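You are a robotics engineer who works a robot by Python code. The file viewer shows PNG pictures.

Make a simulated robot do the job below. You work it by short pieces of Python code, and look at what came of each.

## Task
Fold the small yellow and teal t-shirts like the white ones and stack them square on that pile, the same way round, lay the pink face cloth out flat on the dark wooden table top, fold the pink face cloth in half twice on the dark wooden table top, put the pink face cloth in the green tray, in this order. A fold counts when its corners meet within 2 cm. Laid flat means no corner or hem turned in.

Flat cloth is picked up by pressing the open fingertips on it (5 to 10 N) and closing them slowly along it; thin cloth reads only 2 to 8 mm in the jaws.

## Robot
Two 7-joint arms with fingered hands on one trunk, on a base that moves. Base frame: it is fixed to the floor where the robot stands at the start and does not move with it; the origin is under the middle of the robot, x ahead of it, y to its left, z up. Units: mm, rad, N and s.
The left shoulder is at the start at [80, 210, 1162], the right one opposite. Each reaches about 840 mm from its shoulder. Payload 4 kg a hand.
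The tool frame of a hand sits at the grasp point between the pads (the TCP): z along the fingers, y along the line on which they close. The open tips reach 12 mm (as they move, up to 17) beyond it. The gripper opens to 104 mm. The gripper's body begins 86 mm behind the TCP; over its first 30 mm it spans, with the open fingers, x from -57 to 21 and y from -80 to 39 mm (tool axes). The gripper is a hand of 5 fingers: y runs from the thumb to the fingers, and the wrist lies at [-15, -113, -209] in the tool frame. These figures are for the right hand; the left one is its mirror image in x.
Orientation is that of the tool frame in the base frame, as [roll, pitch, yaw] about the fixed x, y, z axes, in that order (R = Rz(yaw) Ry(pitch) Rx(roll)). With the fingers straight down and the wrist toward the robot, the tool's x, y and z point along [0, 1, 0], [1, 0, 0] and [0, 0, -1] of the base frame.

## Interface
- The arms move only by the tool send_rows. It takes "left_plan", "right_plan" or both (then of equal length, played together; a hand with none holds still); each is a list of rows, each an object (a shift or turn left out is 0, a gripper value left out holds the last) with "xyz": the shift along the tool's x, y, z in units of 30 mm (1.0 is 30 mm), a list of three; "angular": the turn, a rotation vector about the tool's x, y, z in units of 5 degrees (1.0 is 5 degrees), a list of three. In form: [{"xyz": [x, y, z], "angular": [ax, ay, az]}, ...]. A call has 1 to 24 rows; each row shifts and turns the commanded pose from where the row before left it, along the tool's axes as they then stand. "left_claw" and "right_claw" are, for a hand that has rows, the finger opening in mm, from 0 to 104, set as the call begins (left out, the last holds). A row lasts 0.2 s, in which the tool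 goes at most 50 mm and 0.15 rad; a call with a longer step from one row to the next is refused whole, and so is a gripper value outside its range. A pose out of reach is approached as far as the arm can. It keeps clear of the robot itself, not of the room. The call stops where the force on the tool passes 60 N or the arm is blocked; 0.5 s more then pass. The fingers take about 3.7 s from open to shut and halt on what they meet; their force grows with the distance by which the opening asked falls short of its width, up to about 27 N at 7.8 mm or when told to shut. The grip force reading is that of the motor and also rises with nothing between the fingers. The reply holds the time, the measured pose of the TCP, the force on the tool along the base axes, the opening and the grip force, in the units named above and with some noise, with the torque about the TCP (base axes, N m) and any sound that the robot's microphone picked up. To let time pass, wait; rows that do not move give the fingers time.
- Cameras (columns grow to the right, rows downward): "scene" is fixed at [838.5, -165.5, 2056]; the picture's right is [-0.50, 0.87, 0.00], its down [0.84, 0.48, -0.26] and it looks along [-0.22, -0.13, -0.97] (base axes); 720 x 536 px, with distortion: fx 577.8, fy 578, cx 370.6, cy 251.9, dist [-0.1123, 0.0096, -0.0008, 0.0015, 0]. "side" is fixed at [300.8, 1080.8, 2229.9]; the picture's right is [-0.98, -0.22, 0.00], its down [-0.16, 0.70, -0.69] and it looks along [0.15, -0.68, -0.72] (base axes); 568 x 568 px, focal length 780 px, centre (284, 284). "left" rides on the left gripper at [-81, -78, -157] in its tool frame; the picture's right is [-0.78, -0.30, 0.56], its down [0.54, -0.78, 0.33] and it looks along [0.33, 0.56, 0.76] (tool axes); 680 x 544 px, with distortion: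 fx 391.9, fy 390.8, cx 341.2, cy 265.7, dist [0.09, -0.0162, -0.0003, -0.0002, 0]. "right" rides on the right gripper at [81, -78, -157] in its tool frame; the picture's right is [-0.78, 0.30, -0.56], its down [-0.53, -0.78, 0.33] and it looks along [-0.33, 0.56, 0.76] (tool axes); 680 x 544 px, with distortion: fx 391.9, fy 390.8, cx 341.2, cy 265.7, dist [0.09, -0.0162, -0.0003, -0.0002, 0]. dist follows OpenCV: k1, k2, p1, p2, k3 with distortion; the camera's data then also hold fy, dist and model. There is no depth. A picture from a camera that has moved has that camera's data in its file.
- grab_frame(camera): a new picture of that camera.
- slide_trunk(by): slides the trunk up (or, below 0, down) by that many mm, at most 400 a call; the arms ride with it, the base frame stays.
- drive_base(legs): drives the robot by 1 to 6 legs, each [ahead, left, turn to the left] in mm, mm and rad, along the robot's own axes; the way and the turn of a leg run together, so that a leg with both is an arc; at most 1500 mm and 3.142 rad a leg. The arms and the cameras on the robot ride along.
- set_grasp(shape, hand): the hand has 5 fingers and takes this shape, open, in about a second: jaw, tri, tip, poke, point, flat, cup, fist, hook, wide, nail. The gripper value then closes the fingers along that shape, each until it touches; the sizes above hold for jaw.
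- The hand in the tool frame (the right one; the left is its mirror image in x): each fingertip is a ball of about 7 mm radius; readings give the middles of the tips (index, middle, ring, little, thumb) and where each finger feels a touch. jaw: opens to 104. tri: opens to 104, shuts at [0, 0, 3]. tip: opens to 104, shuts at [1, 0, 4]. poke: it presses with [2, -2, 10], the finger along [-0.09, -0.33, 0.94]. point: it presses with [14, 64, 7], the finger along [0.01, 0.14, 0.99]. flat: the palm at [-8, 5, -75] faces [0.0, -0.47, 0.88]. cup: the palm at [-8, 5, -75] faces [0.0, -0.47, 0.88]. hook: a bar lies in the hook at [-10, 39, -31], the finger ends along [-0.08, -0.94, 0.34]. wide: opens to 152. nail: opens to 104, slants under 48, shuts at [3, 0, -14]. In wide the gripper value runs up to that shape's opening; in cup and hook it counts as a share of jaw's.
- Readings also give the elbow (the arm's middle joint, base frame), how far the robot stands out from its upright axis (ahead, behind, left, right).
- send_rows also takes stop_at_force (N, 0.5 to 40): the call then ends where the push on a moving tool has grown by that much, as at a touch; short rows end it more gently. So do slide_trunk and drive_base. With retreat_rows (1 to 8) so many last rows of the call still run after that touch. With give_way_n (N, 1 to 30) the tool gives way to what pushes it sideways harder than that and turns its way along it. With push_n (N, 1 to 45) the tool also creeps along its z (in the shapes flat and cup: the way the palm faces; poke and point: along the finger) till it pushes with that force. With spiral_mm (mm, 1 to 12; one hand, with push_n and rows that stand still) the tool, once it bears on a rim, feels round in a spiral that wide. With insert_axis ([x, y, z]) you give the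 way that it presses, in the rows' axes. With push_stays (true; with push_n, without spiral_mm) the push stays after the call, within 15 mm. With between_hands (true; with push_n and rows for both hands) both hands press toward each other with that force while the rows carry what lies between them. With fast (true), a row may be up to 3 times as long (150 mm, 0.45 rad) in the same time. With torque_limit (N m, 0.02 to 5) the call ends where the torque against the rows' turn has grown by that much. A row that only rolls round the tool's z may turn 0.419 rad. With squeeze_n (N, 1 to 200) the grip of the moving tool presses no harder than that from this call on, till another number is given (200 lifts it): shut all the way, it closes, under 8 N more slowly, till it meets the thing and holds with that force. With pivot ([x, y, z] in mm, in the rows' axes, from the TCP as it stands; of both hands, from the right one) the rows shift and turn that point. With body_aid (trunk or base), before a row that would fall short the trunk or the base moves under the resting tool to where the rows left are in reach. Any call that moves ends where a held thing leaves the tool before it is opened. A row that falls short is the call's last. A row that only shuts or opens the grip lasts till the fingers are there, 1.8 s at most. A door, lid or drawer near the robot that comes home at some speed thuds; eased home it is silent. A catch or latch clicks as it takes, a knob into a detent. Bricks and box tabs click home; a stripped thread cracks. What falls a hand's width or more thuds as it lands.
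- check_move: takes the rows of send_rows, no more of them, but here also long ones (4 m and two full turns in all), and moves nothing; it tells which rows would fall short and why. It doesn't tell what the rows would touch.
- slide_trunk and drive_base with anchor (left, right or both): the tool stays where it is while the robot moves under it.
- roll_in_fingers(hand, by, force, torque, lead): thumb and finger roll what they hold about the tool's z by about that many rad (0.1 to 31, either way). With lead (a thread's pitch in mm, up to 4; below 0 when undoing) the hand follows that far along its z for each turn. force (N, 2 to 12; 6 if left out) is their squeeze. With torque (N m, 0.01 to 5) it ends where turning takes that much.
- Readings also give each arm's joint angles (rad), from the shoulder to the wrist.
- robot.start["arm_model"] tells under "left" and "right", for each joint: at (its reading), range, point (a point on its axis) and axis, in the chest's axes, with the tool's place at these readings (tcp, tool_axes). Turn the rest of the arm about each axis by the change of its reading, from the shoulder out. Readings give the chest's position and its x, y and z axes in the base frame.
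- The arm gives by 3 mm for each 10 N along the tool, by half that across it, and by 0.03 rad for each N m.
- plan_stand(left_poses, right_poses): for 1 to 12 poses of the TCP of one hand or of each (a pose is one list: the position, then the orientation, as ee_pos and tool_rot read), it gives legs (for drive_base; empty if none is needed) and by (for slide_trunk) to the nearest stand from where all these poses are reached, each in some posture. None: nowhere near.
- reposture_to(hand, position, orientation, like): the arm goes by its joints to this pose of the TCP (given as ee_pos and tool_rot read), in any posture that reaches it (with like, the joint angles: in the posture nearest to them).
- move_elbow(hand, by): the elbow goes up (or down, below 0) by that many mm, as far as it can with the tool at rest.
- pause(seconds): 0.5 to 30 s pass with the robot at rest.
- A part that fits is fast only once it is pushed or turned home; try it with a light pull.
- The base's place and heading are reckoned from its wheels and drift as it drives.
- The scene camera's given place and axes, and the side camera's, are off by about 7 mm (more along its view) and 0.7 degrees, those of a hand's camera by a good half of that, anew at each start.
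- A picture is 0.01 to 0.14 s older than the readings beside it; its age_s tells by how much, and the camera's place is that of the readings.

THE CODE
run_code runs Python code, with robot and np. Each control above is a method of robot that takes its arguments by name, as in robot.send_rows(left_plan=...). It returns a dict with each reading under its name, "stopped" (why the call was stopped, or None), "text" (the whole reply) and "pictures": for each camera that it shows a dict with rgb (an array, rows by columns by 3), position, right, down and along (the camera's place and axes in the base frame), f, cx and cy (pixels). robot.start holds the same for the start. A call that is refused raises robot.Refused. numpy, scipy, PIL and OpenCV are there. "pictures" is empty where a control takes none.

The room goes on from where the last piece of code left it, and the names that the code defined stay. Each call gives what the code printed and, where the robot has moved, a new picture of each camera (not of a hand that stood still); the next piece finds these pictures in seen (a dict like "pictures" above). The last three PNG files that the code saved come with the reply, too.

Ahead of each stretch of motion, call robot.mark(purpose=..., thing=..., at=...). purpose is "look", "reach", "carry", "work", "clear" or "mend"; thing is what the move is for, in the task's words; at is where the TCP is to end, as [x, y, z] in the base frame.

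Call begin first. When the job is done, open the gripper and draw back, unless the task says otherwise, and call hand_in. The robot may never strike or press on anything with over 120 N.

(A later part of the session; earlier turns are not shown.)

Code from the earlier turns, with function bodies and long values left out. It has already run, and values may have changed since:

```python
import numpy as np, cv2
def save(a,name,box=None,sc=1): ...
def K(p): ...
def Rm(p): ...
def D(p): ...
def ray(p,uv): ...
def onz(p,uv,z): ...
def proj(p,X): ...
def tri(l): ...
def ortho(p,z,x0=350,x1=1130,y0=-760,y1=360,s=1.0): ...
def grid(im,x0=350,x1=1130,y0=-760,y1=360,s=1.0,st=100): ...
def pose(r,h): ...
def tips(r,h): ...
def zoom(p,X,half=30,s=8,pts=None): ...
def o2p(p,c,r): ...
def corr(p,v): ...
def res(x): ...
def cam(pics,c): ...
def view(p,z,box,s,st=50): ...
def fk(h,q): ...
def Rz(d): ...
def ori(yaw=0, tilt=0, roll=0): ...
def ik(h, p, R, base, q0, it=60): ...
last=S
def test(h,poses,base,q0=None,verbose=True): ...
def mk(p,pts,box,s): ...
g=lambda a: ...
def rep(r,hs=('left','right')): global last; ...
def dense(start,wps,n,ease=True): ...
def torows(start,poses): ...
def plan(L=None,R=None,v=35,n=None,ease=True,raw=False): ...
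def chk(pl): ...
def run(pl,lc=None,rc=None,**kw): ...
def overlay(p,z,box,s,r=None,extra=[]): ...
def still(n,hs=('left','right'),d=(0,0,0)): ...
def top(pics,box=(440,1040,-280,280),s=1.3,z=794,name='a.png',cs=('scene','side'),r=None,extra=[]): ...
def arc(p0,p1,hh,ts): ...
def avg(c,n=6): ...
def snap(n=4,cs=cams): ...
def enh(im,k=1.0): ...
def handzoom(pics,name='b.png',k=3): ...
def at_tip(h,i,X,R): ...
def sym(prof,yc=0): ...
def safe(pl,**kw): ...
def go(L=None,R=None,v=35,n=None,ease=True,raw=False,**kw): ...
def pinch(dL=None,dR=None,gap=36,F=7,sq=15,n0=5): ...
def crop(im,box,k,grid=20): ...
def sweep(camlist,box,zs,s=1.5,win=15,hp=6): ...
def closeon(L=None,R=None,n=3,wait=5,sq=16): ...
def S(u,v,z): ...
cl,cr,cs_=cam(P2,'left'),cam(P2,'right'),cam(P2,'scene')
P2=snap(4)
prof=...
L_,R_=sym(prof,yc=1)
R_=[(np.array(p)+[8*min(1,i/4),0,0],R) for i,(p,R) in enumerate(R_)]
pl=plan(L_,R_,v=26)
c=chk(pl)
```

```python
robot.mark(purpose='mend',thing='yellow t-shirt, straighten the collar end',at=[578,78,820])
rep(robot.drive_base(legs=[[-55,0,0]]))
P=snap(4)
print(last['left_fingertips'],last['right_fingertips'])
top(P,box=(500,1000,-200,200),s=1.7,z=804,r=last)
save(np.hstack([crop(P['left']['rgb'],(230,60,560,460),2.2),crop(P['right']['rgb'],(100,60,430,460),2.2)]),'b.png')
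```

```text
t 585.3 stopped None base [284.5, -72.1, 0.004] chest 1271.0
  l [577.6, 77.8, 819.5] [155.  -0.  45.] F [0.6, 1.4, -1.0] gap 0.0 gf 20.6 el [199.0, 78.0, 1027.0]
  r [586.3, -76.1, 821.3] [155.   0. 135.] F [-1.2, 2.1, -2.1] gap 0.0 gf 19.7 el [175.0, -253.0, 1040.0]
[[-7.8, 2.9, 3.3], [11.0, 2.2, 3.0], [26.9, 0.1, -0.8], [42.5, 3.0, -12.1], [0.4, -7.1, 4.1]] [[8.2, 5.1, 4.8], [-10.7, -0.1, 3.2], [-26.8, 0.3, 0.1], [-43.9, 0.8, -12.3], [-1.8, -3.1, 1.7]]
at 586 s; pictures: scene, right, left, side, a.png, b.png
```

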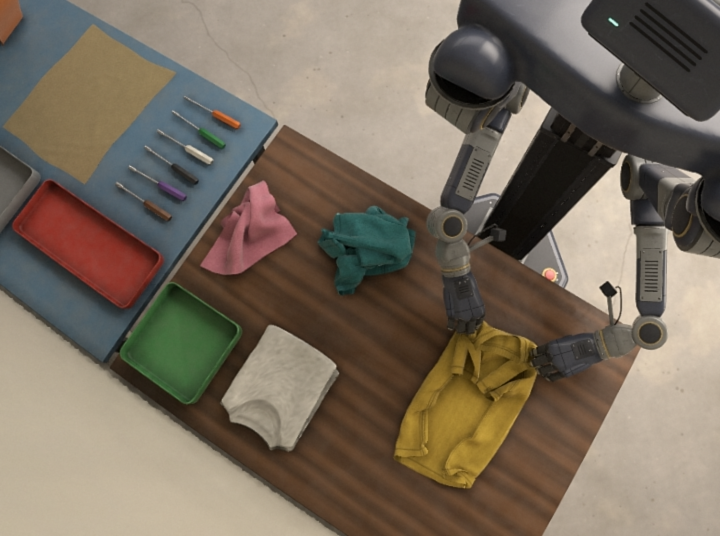

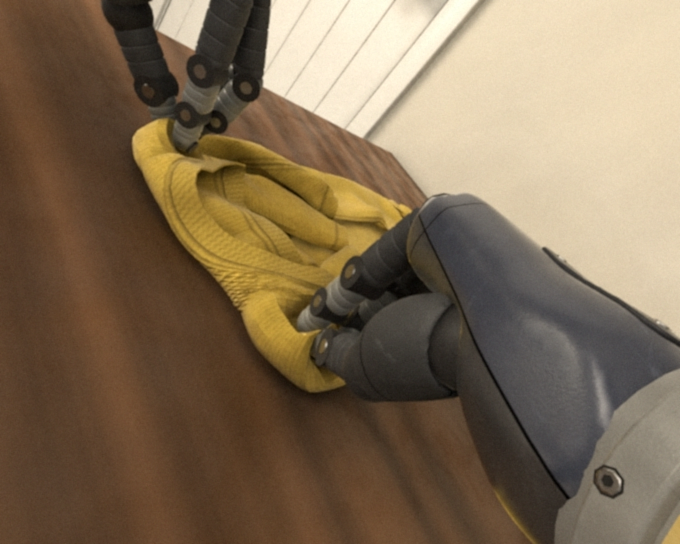

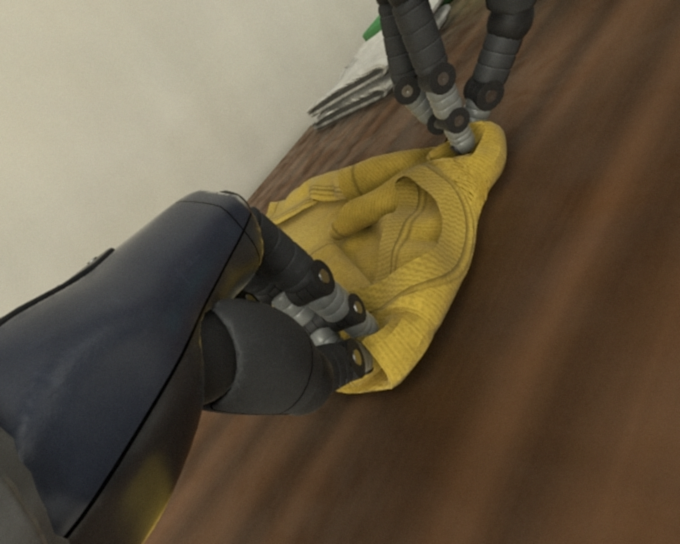

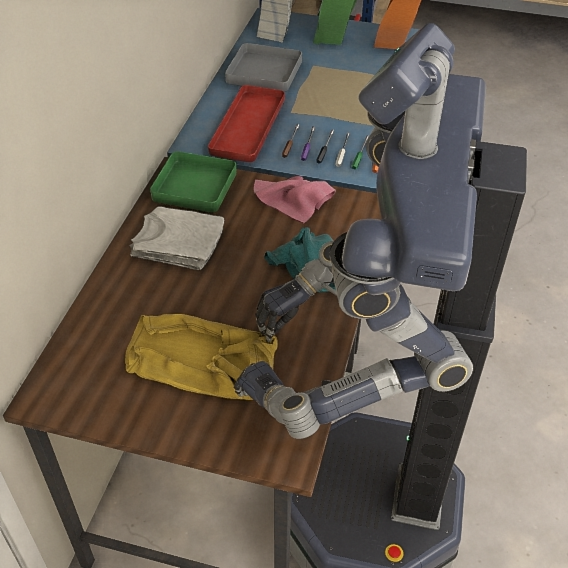

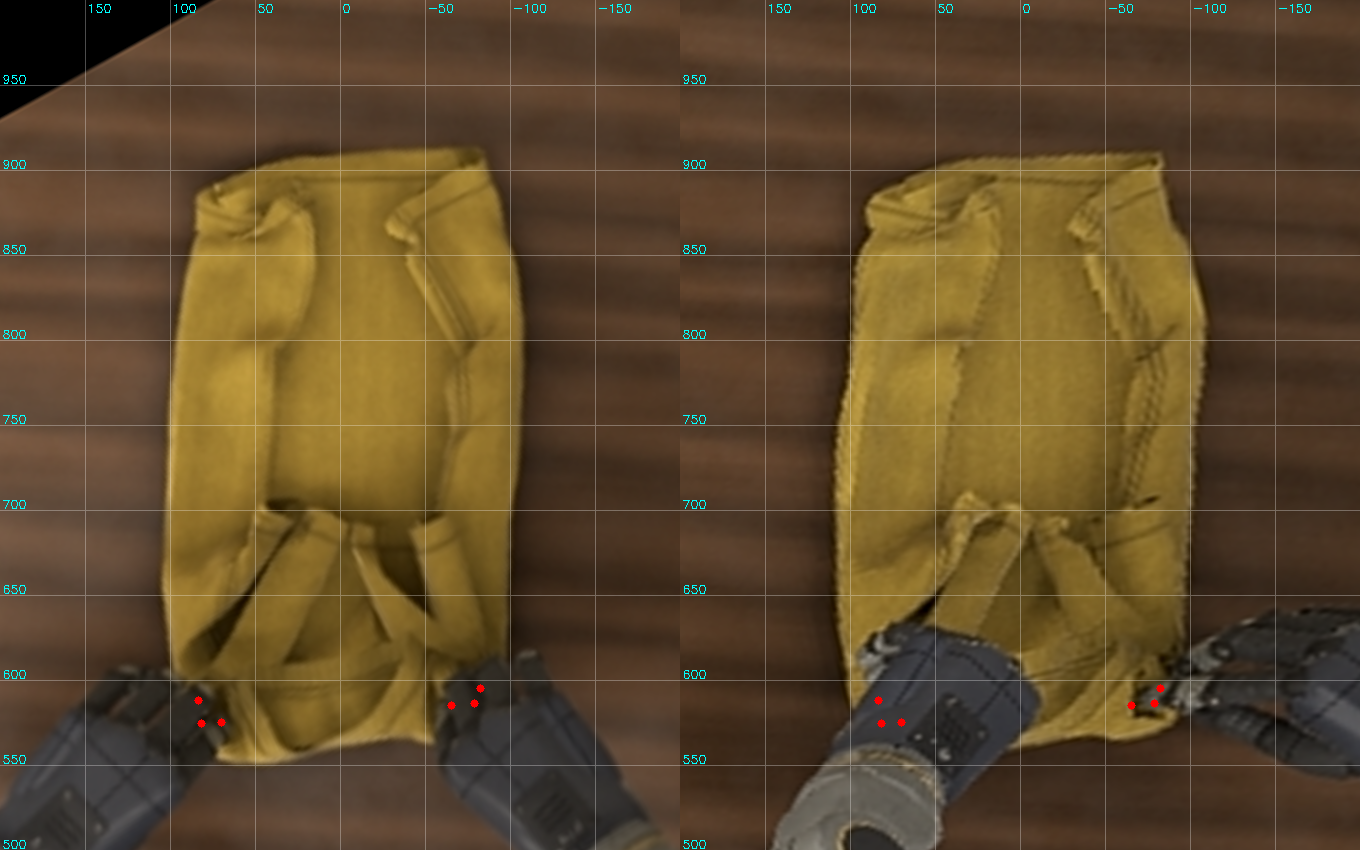

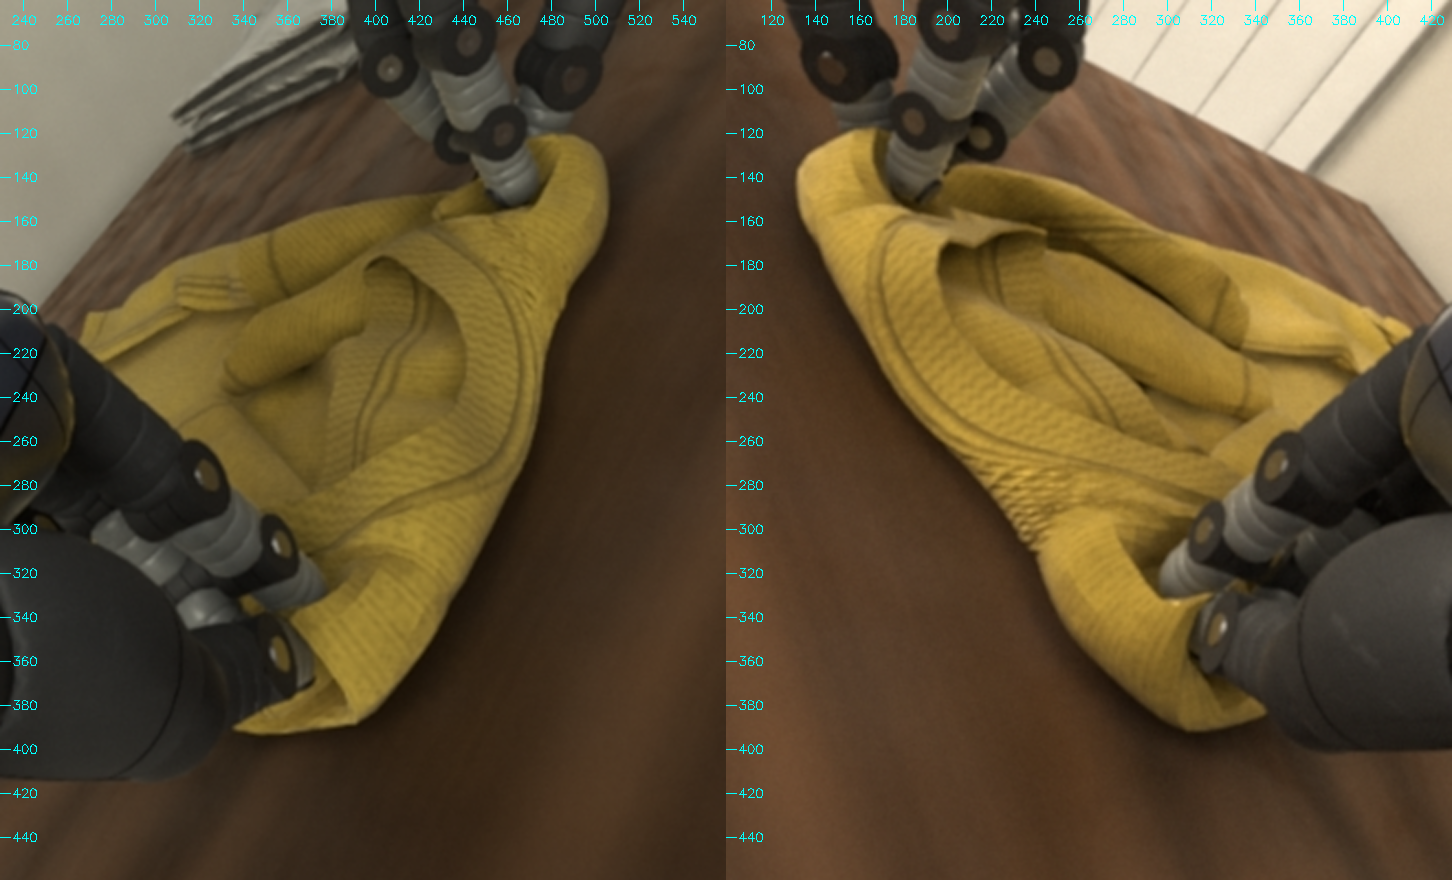

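```python
robot.mark(purpose='clear',thing='yellow t-shirt shoulders',at=[600,130,885])
run(still(4),lc=38,rc=38)
go([([574,84,850],ori(-45,20)),([600,135,885],ori(-50,10))],[([582,-82,850],ori(45,20)),([600,-135,885],ori(50,10))],v=22)
P=snap(5)
top(P,box=(460,960,-200,200),s=1.7,z=804,r=last)
top(P,box=(500,760,-130,130),s=2.9,z=810,r=last,cs=('left','right'),name='b.png')
```

```text
t 588.0 stopped None base [284.6, -72.2, 0.004] chest 1271.0
  l [579.4, 77.8, 818.9] [155.  -0.  45.] F [-1.2, 0.8, -0.6] gap 37.5 gf 0.0 el [199.0, 78.0, 1026.0]
  r [587.6, -76.5, 820.5] [155.  -0. 135.] F [-0.9, 0.8, -1.3] gap 39.3 gf 0.0 el [175.0, -253.0, 1040.0]
  >> left_mean force: [-1.12, 0.66, -0.66] | right_mean force: [-1.23, 0.96, -1.18] | left joints allow a turn about the tool's z of: [1.745, 0.0] | right joints allow a turn about the tool's z of: [0.349, -3.142]
t 589.8 stopped None base [284.6, -72.2, 0.004] chest 1271.0
  l [599.7, 135.1, 884.9] [170.   0.  40.] F [-1.0, -0.2, -0.1] gap 37.5 gf 0.1 el [268.0, 110.0, 987.0]
  r [599.3, -134.8, 885.8] [170.   0. 140.] F [0.3, 2.3, -0.6] gap 39.3 gf 0.0 el [220.0, -243.0, 1010.0]
  >> left joints allow a turn about the tool's z of: [0.524, -0.698] | right joints allow a turn about the tool's z of: [0.349, -1.396]
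at 590 s; pictures: scene, right, left, side, a.png, b.png
```

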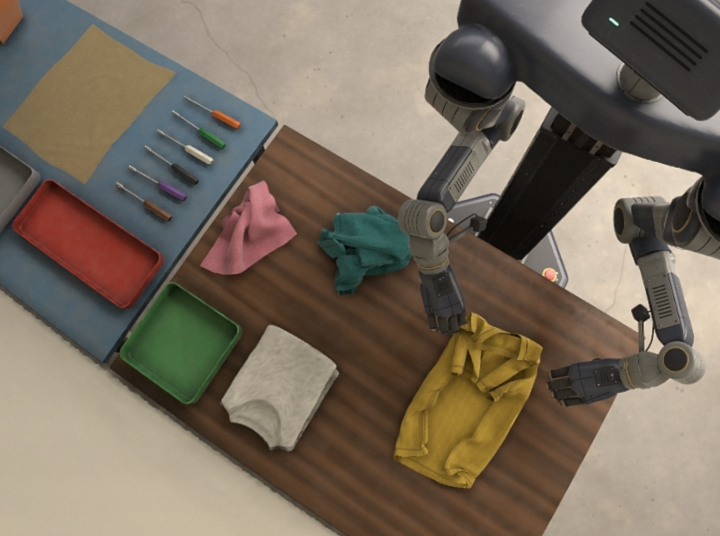

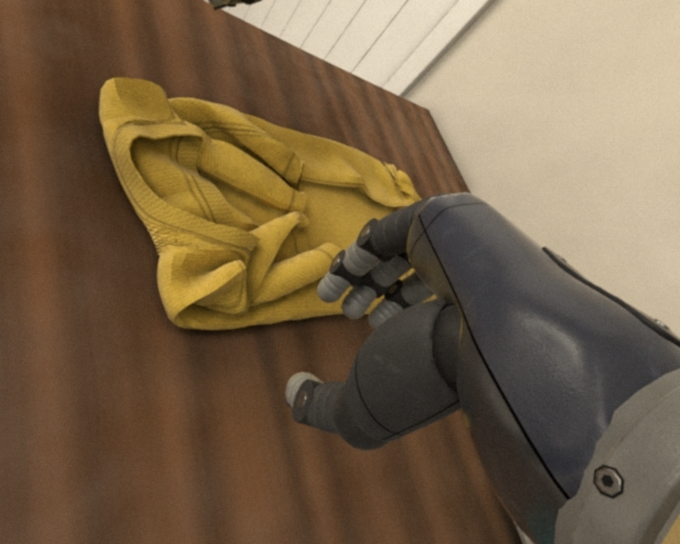

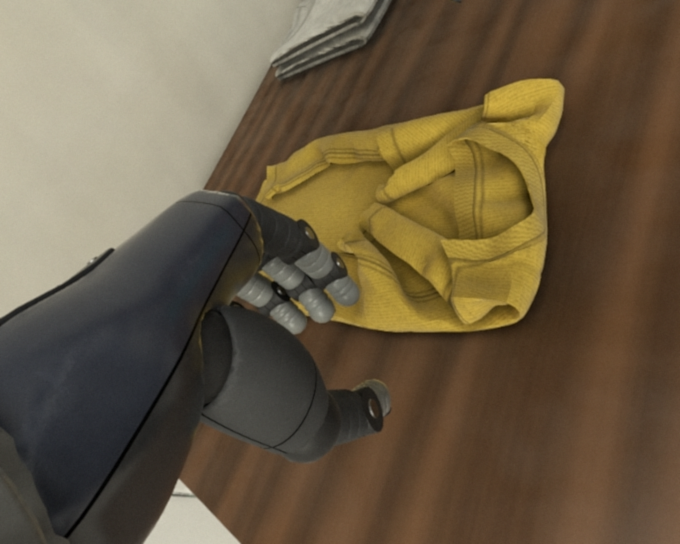

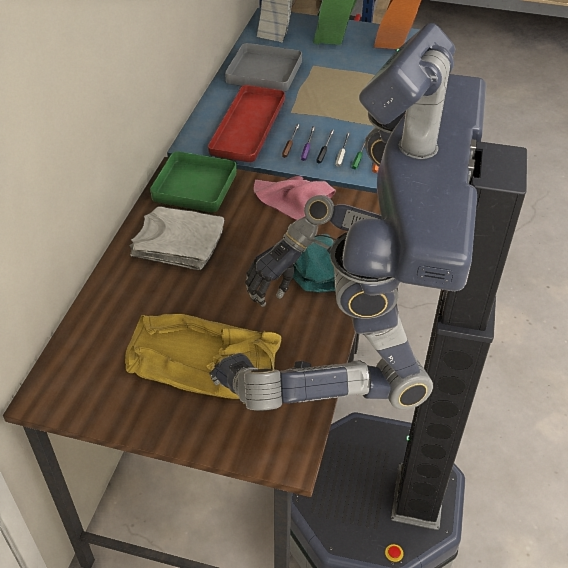

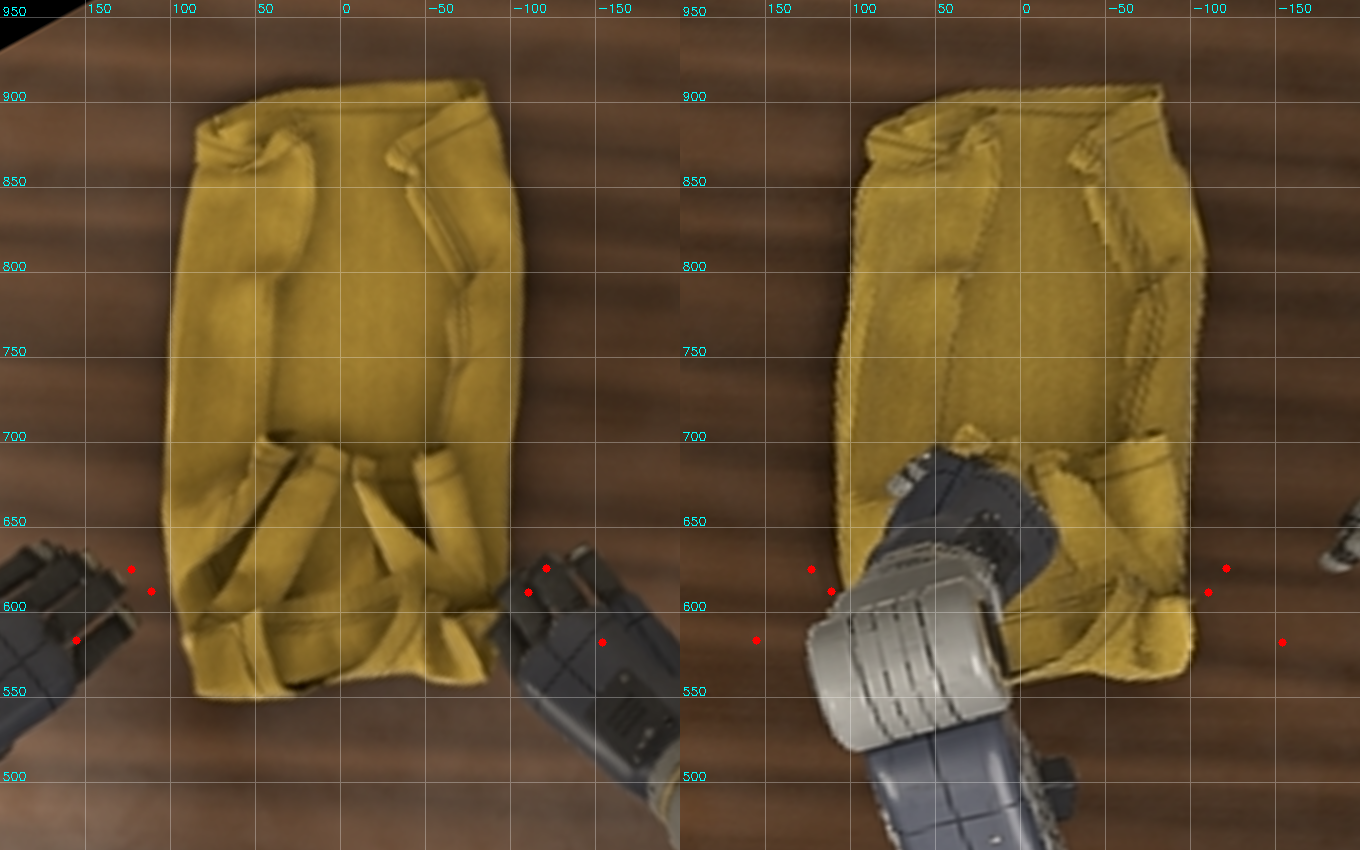

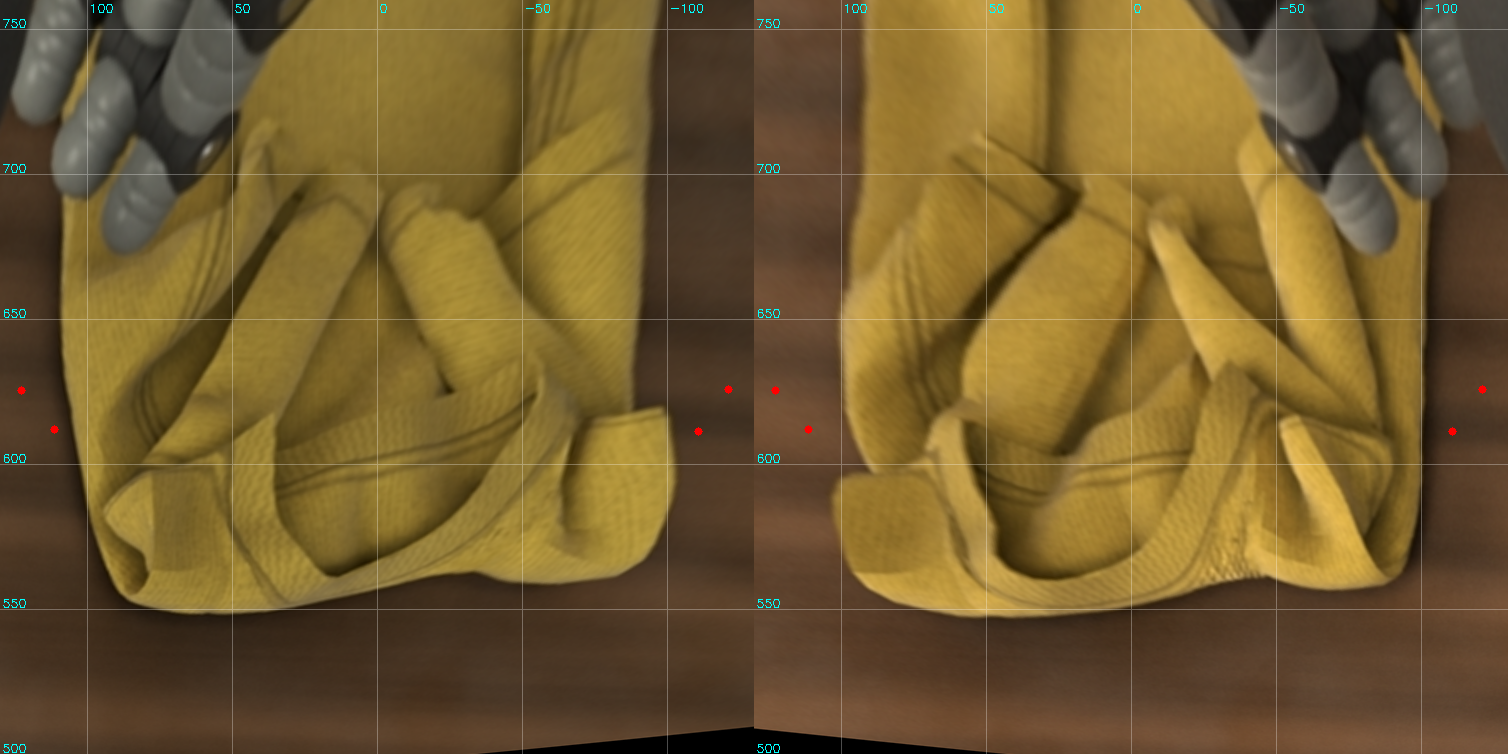

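```python
save(np.hstack([crop(P['left']['rgb'],(330,130,470,290),5.4,10),crop(P['right']['rgb'],(215,135,355,295),5.4,10)]),'a.png')
save(crop(P['scene']['rgb'],(440,335,535,410),13,10),'b.png')
cl,cr,cs_=cam(P,'left'),cam(P,'right'),cam(P,'scene')
zs=np.arange(792,846,2.)
box=(600,720,-90,90)
H,Sc=sweep([cl,cr,cs_],box,zs,s=2,win=8,hp=4)
print('y   ',[90-i*10 for i in range(18)])
for i in range(0,H.shape[0],20): print(720-i//2,[int(H[i,j])-800 if Sc[i,j]>.35 else -99 for j in range(0,H.shape[1],20)])
```

```text
y    [90, 80, 70, 60, 50, 40, 30, 20, 10, 0, -10, -20, -30, -40, -50, -60, -70, -80]
720 [-8, 20, 22, 10, 14, -6, 28, 4, -2, -6, 12, 0, 20, -2, 0, -99, -2, -99]
710 [40, 22, 44, -99, -4, -99, -99, 6, -99, 40, 6, -99, 24, 6, 18, -99, 0, 24]
700 [-2, 22, 26, -99, 16, -99, -99, 6, 12, 10, 8, -99, -99, -8, -99, 44, -99, 18]
690 [28, 0, 36, 24, -99, -6, 6, -99, 14, -2, 8, 26, -99, 8, 22, -99, 30, 28]
680 [12, 14, 30, 26, 26, 8, 8, 8, 12, 6, 14, -99, 18, 10, -8, -99, -8, 36]
670 [12, 16, 18, -8, 10, 10, 8, 12, 0, 0, 6, 22, 22, 12, 14, 14, 10, 44]
660 [8, 38, 4, 12, 12, 10, 12, -2, 0, 0, 8, 8, 22, 20, -8, 18, 22, 22]
650 [12, 24, 22, 38, 12, 12, 34, 0, 0, -2, 6, 8, 20, 18, 16, 18, 18, 20]
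640 [16, 16, -99, 12, 12, 12, 0, 0, 0, 0, 36, 8, 10, 18, 18, 18, 42, 38]
630 [16, 18, 40, 8, 10, 10, 0, 0, 0, -99, 6, 10, 10, 40, -99, -99, 22, 14]
620 [16, 28, 10, 8, 44, 16, 2, -99, 12, 8, 38, 28, 38, -99, 22, 20, -8, 28]
610 [10, 8, 8, 12, 28, -99, 4, 6, 10, 12, 12, -99, 28, 28, 42, -99, -99, -8]
at 590 s; pictures: a.png, b.png
```

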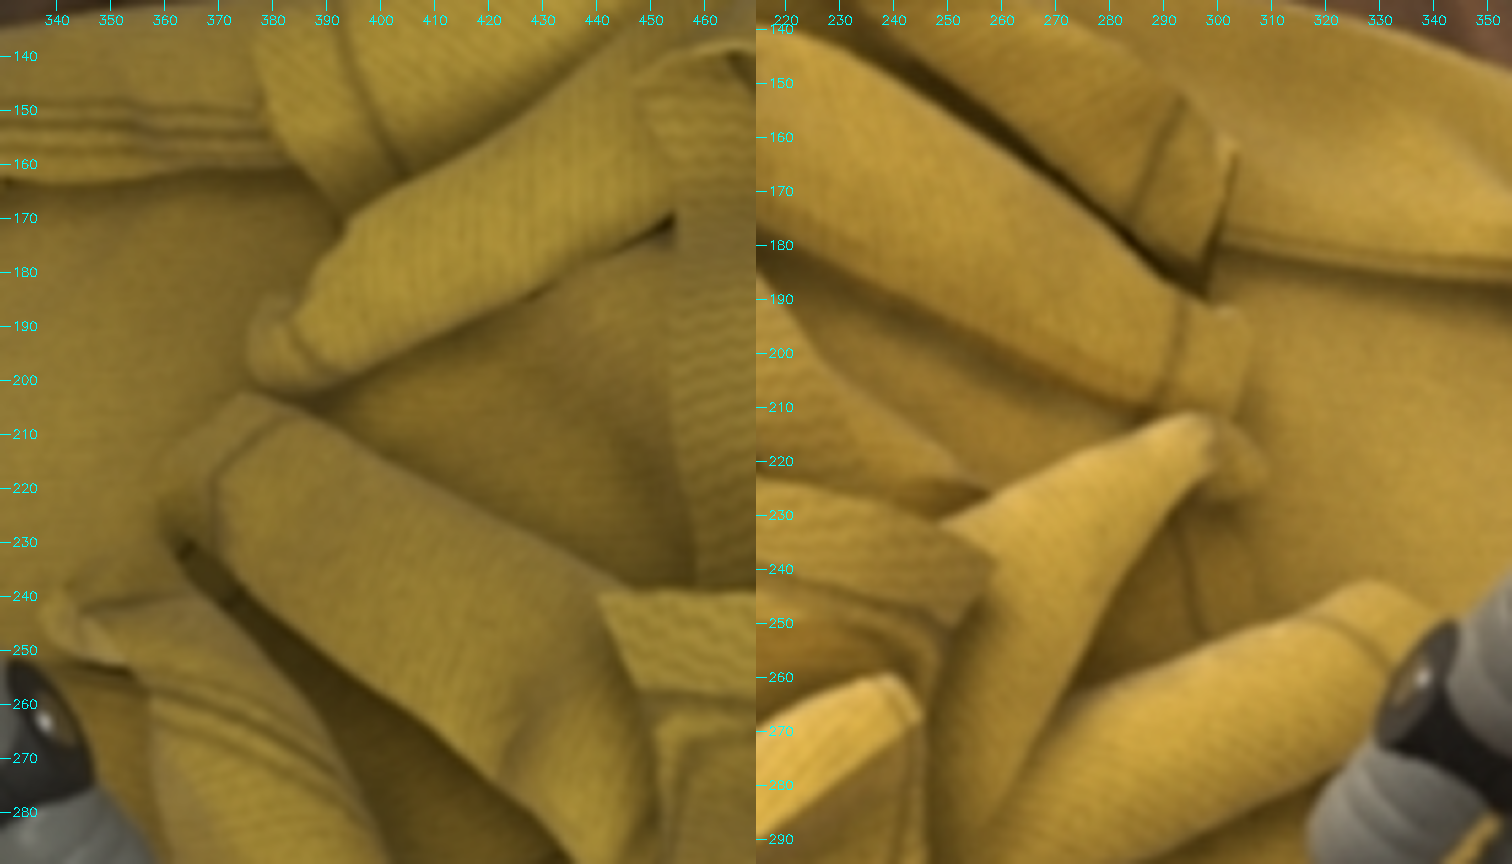

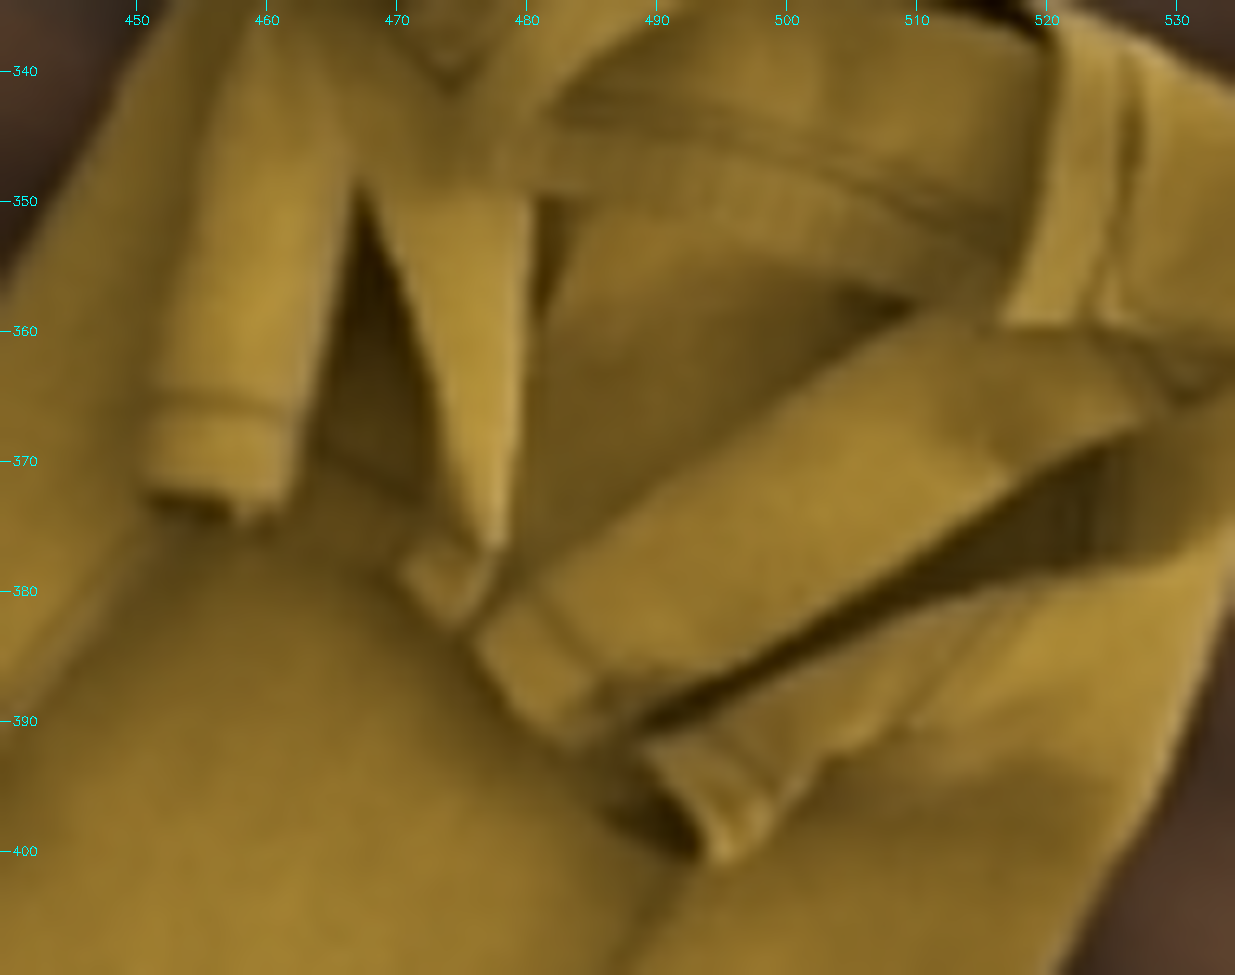

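```python
cl,cr,cs_=cam(P,'left'),cam(P,'right'),cam(P,'scene')
robot.mark(purpose='mend',thing='yellow t-shirt, turned-over collar',at=[612,6,830])
go([([612,70,875],ori(-40,4)),([613,7,848],ori(-25,0)),([613,6,832],ori(-25,0))],None,v=25,lc=26)
P=snap(4)
save(np.hstack([crop(P['left']['rgb'],(270,220,520,460),3),crop(P['right']['rgb'],(90,60,340,300),3)]),'a.png')
cl2=cam(P,'left')
save(np.hstack([overlay(c,810,(560,680,-60,70),4,last,[]) for c in (cl2,cl,cr)]),'b.png')
```

```text
t 592.2 stopped None base [284.6, -72.2, 0.004] chest 1271.0
  l [613.7, 5.9, 832.1] [-180.   -0.   65.] F [-1.2, 0.8, 1.0] gap 24.9 gf 0.1 el [226.0, 134.0, 1003.0]
  >> left joints allow a turn about the tool's z of: [4.189, -1.047]
at 592 s; pictures: scene, left, side, a.png, b.png
```

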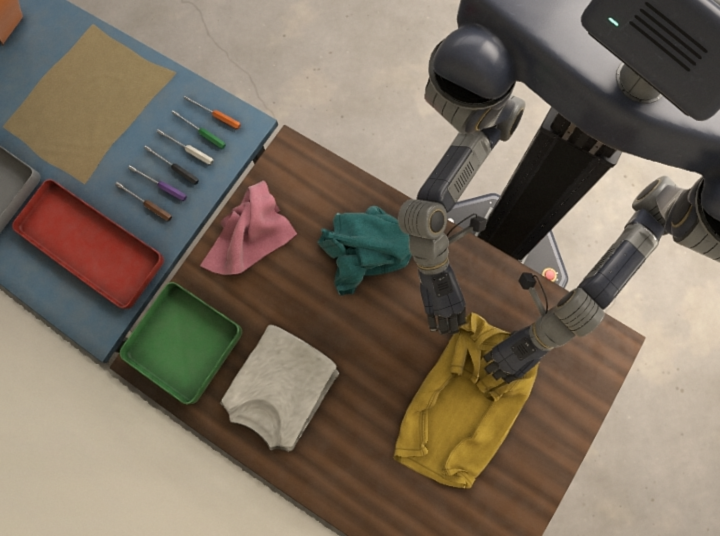

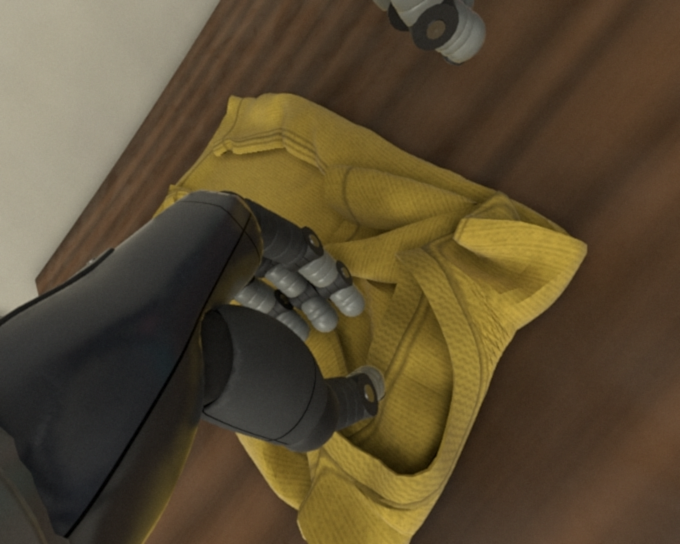

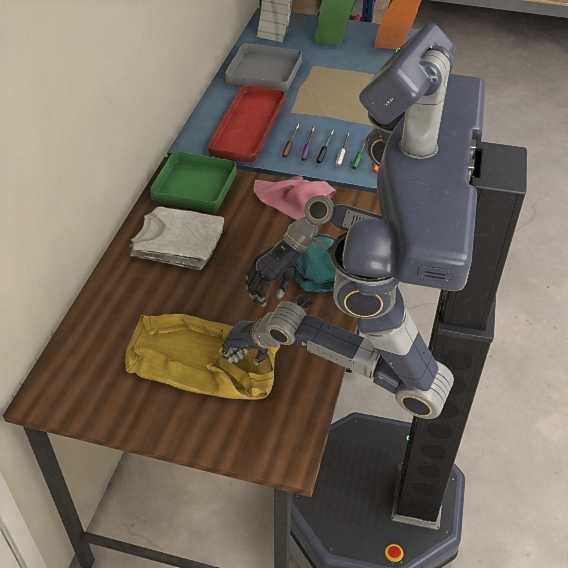

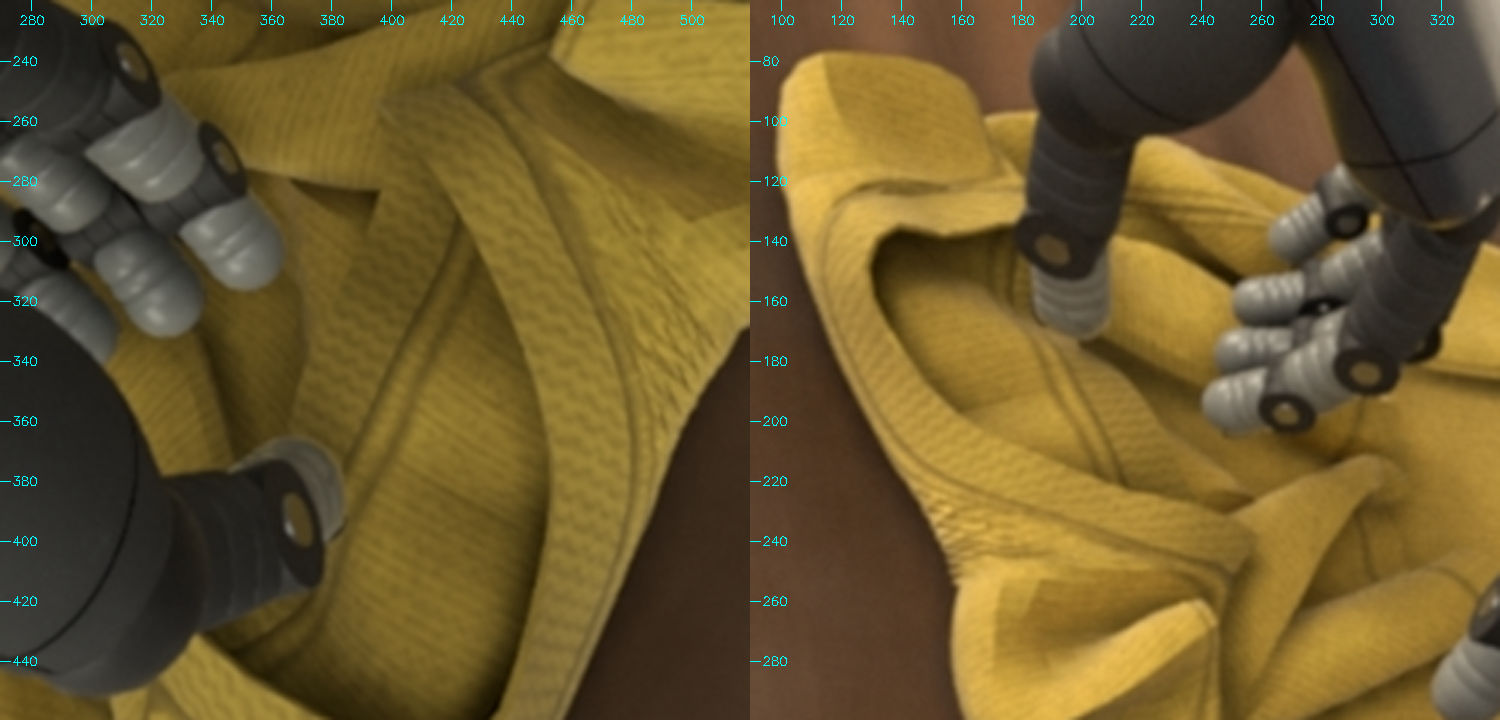

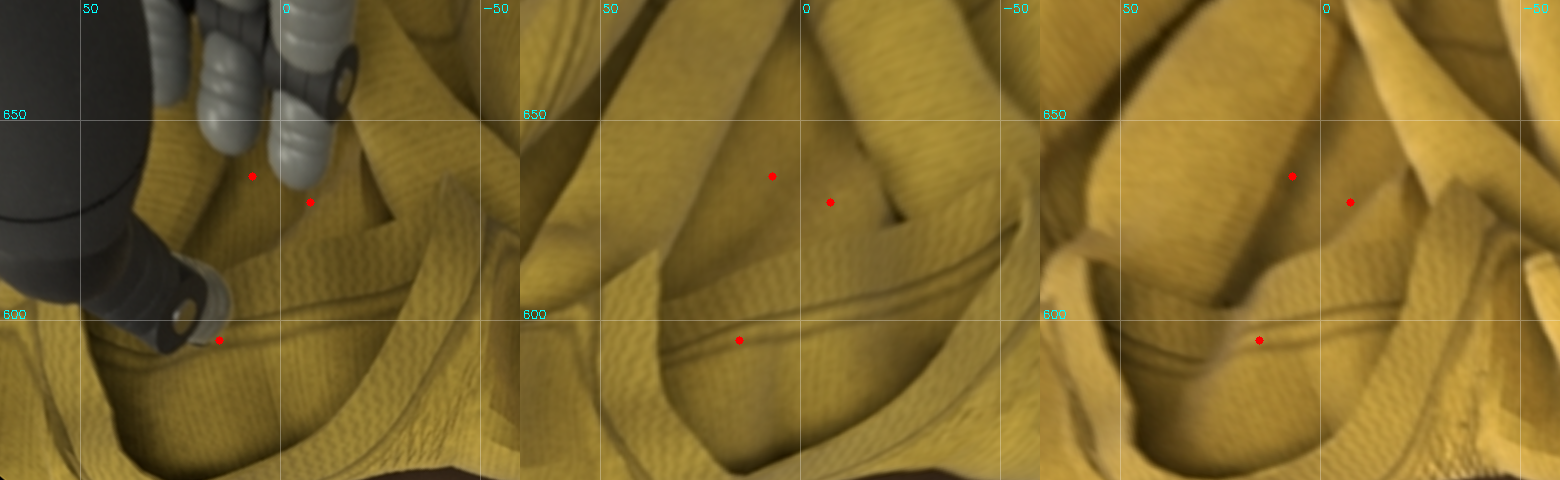

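```python
go([([611,4,811.5],ori(-25,0))],None,v=10)
closeon(L=(0,0,0),n=2,wait=4,sq=20)
go([([606,4,845],ori(-25,3)),([590,4,880],ori(-28,6))],None,v=18)
P=snap(4)
print(last['left_fingertips'])
save(np.hstack([crop(P['left']['rgb'],(270,150,620,540),2.2),crop(P['right']['rgb'],(30,0,380,390),2.2)]),'a.png')
```

```text
t 593.3 stopped None base [284.6, -72.2, 0.004] chest 1271.0
  l [610.6, 4.2, 811.0] [-180.   -0.   65.] F [0.0, 1.6, 2.1] gap 24.9 gf 0.1 el [221.0, 134.0, 1006.0]
  >> left joints allow a turn about the tool's z of: [3.84, -0.524]
t 596.0 stopped None base [284.6, -72.2, 0.004] chest 1271.0
  l [610.6, 4.2, 811.2] [-180.   -0.   65.] F [0.0, 1.4, 1.2] gap 0.0 gf 20.6 el [221.0, 134.0, 1006.0]
  >> left_mean force: [-0.17, 1.55, 1.34] | right_mean force: [-0.03, 0.09, -1.07] | left joints allow a turn about the tool's z of: [3.84, -0.524]
left tips y [-0.4, 3.3, 0.0, 1.7, -1.1]
t 597.8 stopped None base [284.6, -72.2, 0.004] chest 1270.5
  l [589.6, 4.7, 880.1] [174.  -0.  62.] F [0.1, 0.8, -1.5] gap 0.0 gf 3.4 el [185.0, 138.0, 1028.0]
  >> left joints allow a turn about the tool's z of: [1.571, -0.349]
[[-7.5, 2.7, 4.2], [12.3, 4.4, 4.0], [27.1, 3.6, -0.3], [42.3, 6.4, -11.7], [1.7, -3.3, 2.9]]
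at 600 s; pictures: scene, left, side, a.png
```

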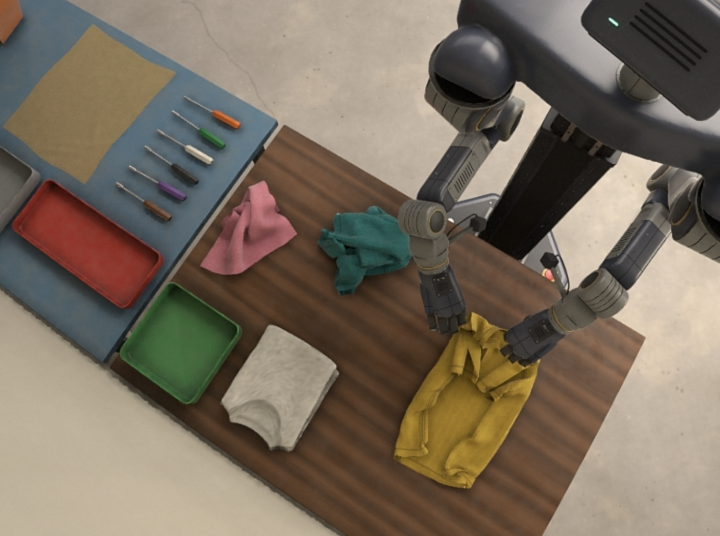

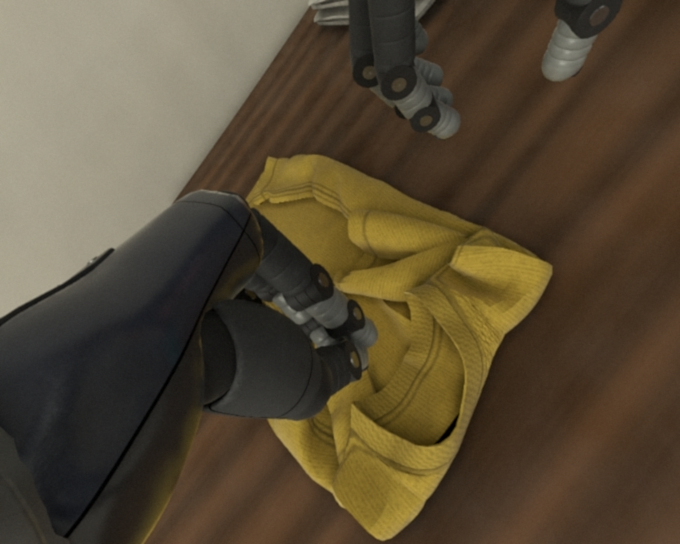

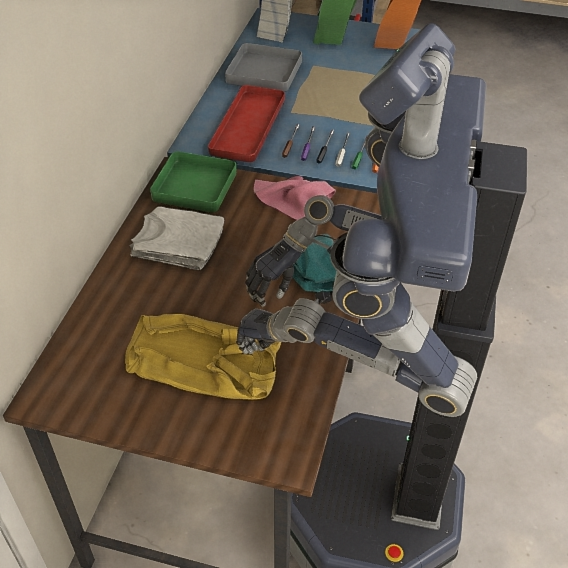

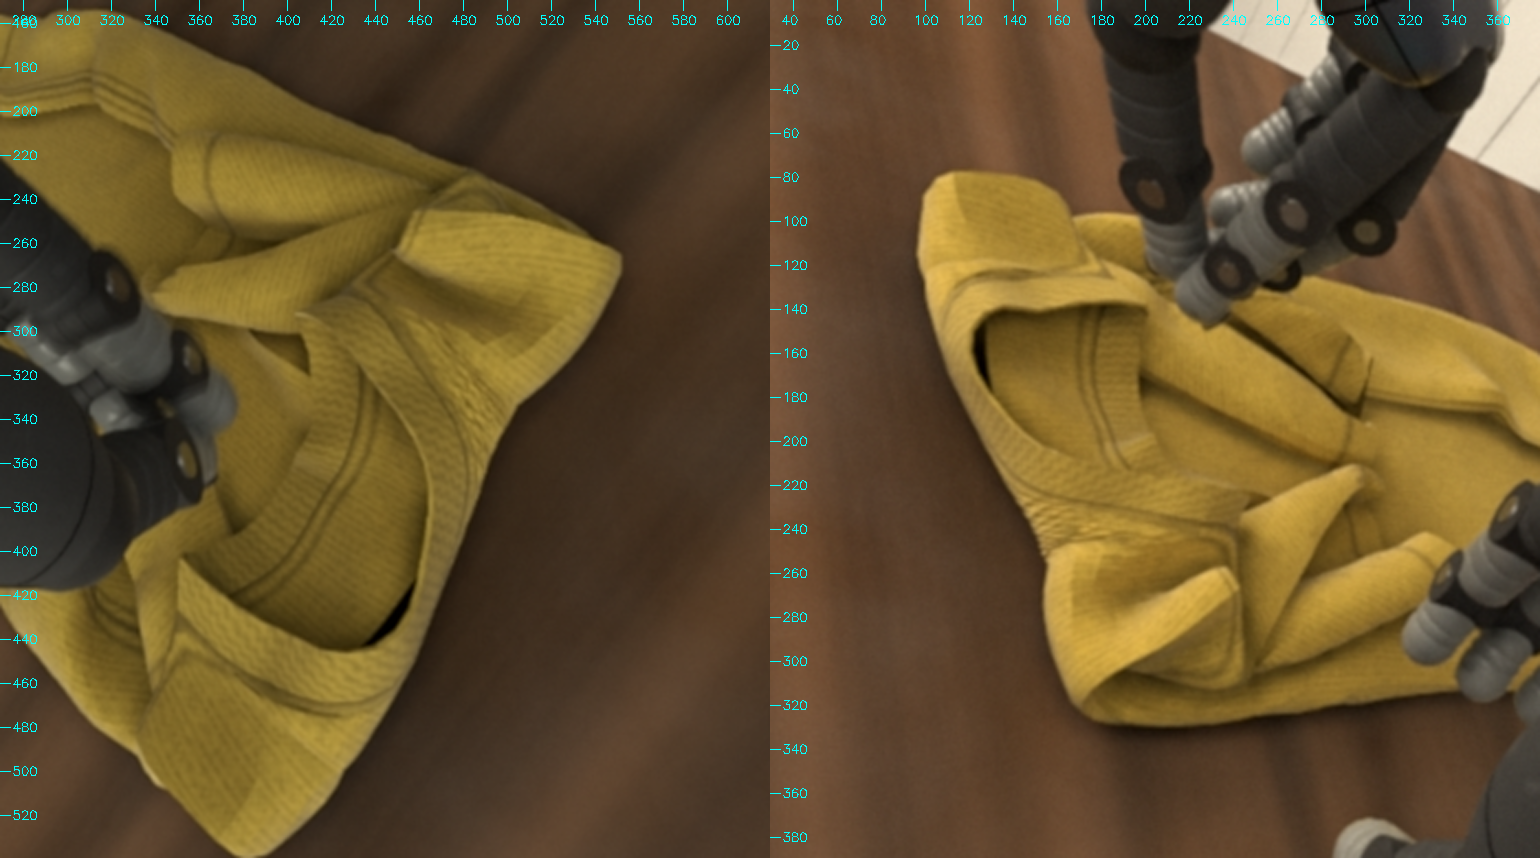

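```python
cl,cr,cs_=cam(P,'left'),cam(P,'right'),cam(P,'scene')
print('R shoulder',tri([(cl,(451,264)),(cr,(235,257))]))
print('R shoulder b',tri([(cl,(484,229)),(cr,(241,305))]))
print('R collar tip',tri([(cl,(405,293)),(cr,(247,224))]))
print('R collar base',tri([(cl,(432,282)),(cr,(240,243))]))
print('L collar tip',tri([(cl,(352,404)),(cr,(200,137))]))
print('L collar base',tri([(cl,(351,436)),(cr,(181,123))]))
print('L shoulder',tri([(cl,(335,482)),(cr,(163,95))]))
save(np.hstack([overlay(c,820,(530,660,-110,120),3.3,last,[]) for c in (cl,cr)]),'b.png')
```

```text
R shoulder (array([599.3, -59.7, 830.6]), [0.7, 0.7])
R shoulder b (array([599.7, -89.1, 821.6]), [1.2, 1.2])
R collar tip (array([618.9, -31.2, 825.3]), [0.0, 0.0])
R collar base (array([609. , -45.9, 823.8]), [0.6, 0.6])
L collar tip (array([605. ,  42.3, 824.8]), [0.3, 0.3])
L collar base (array([596.9,  57.4, 819.4]), [0.2, 0.2])
L shoulder (array([590.5,  82.7, 817.7]), [0.1, 0.1])
at 600 s; pictures: b.png
```

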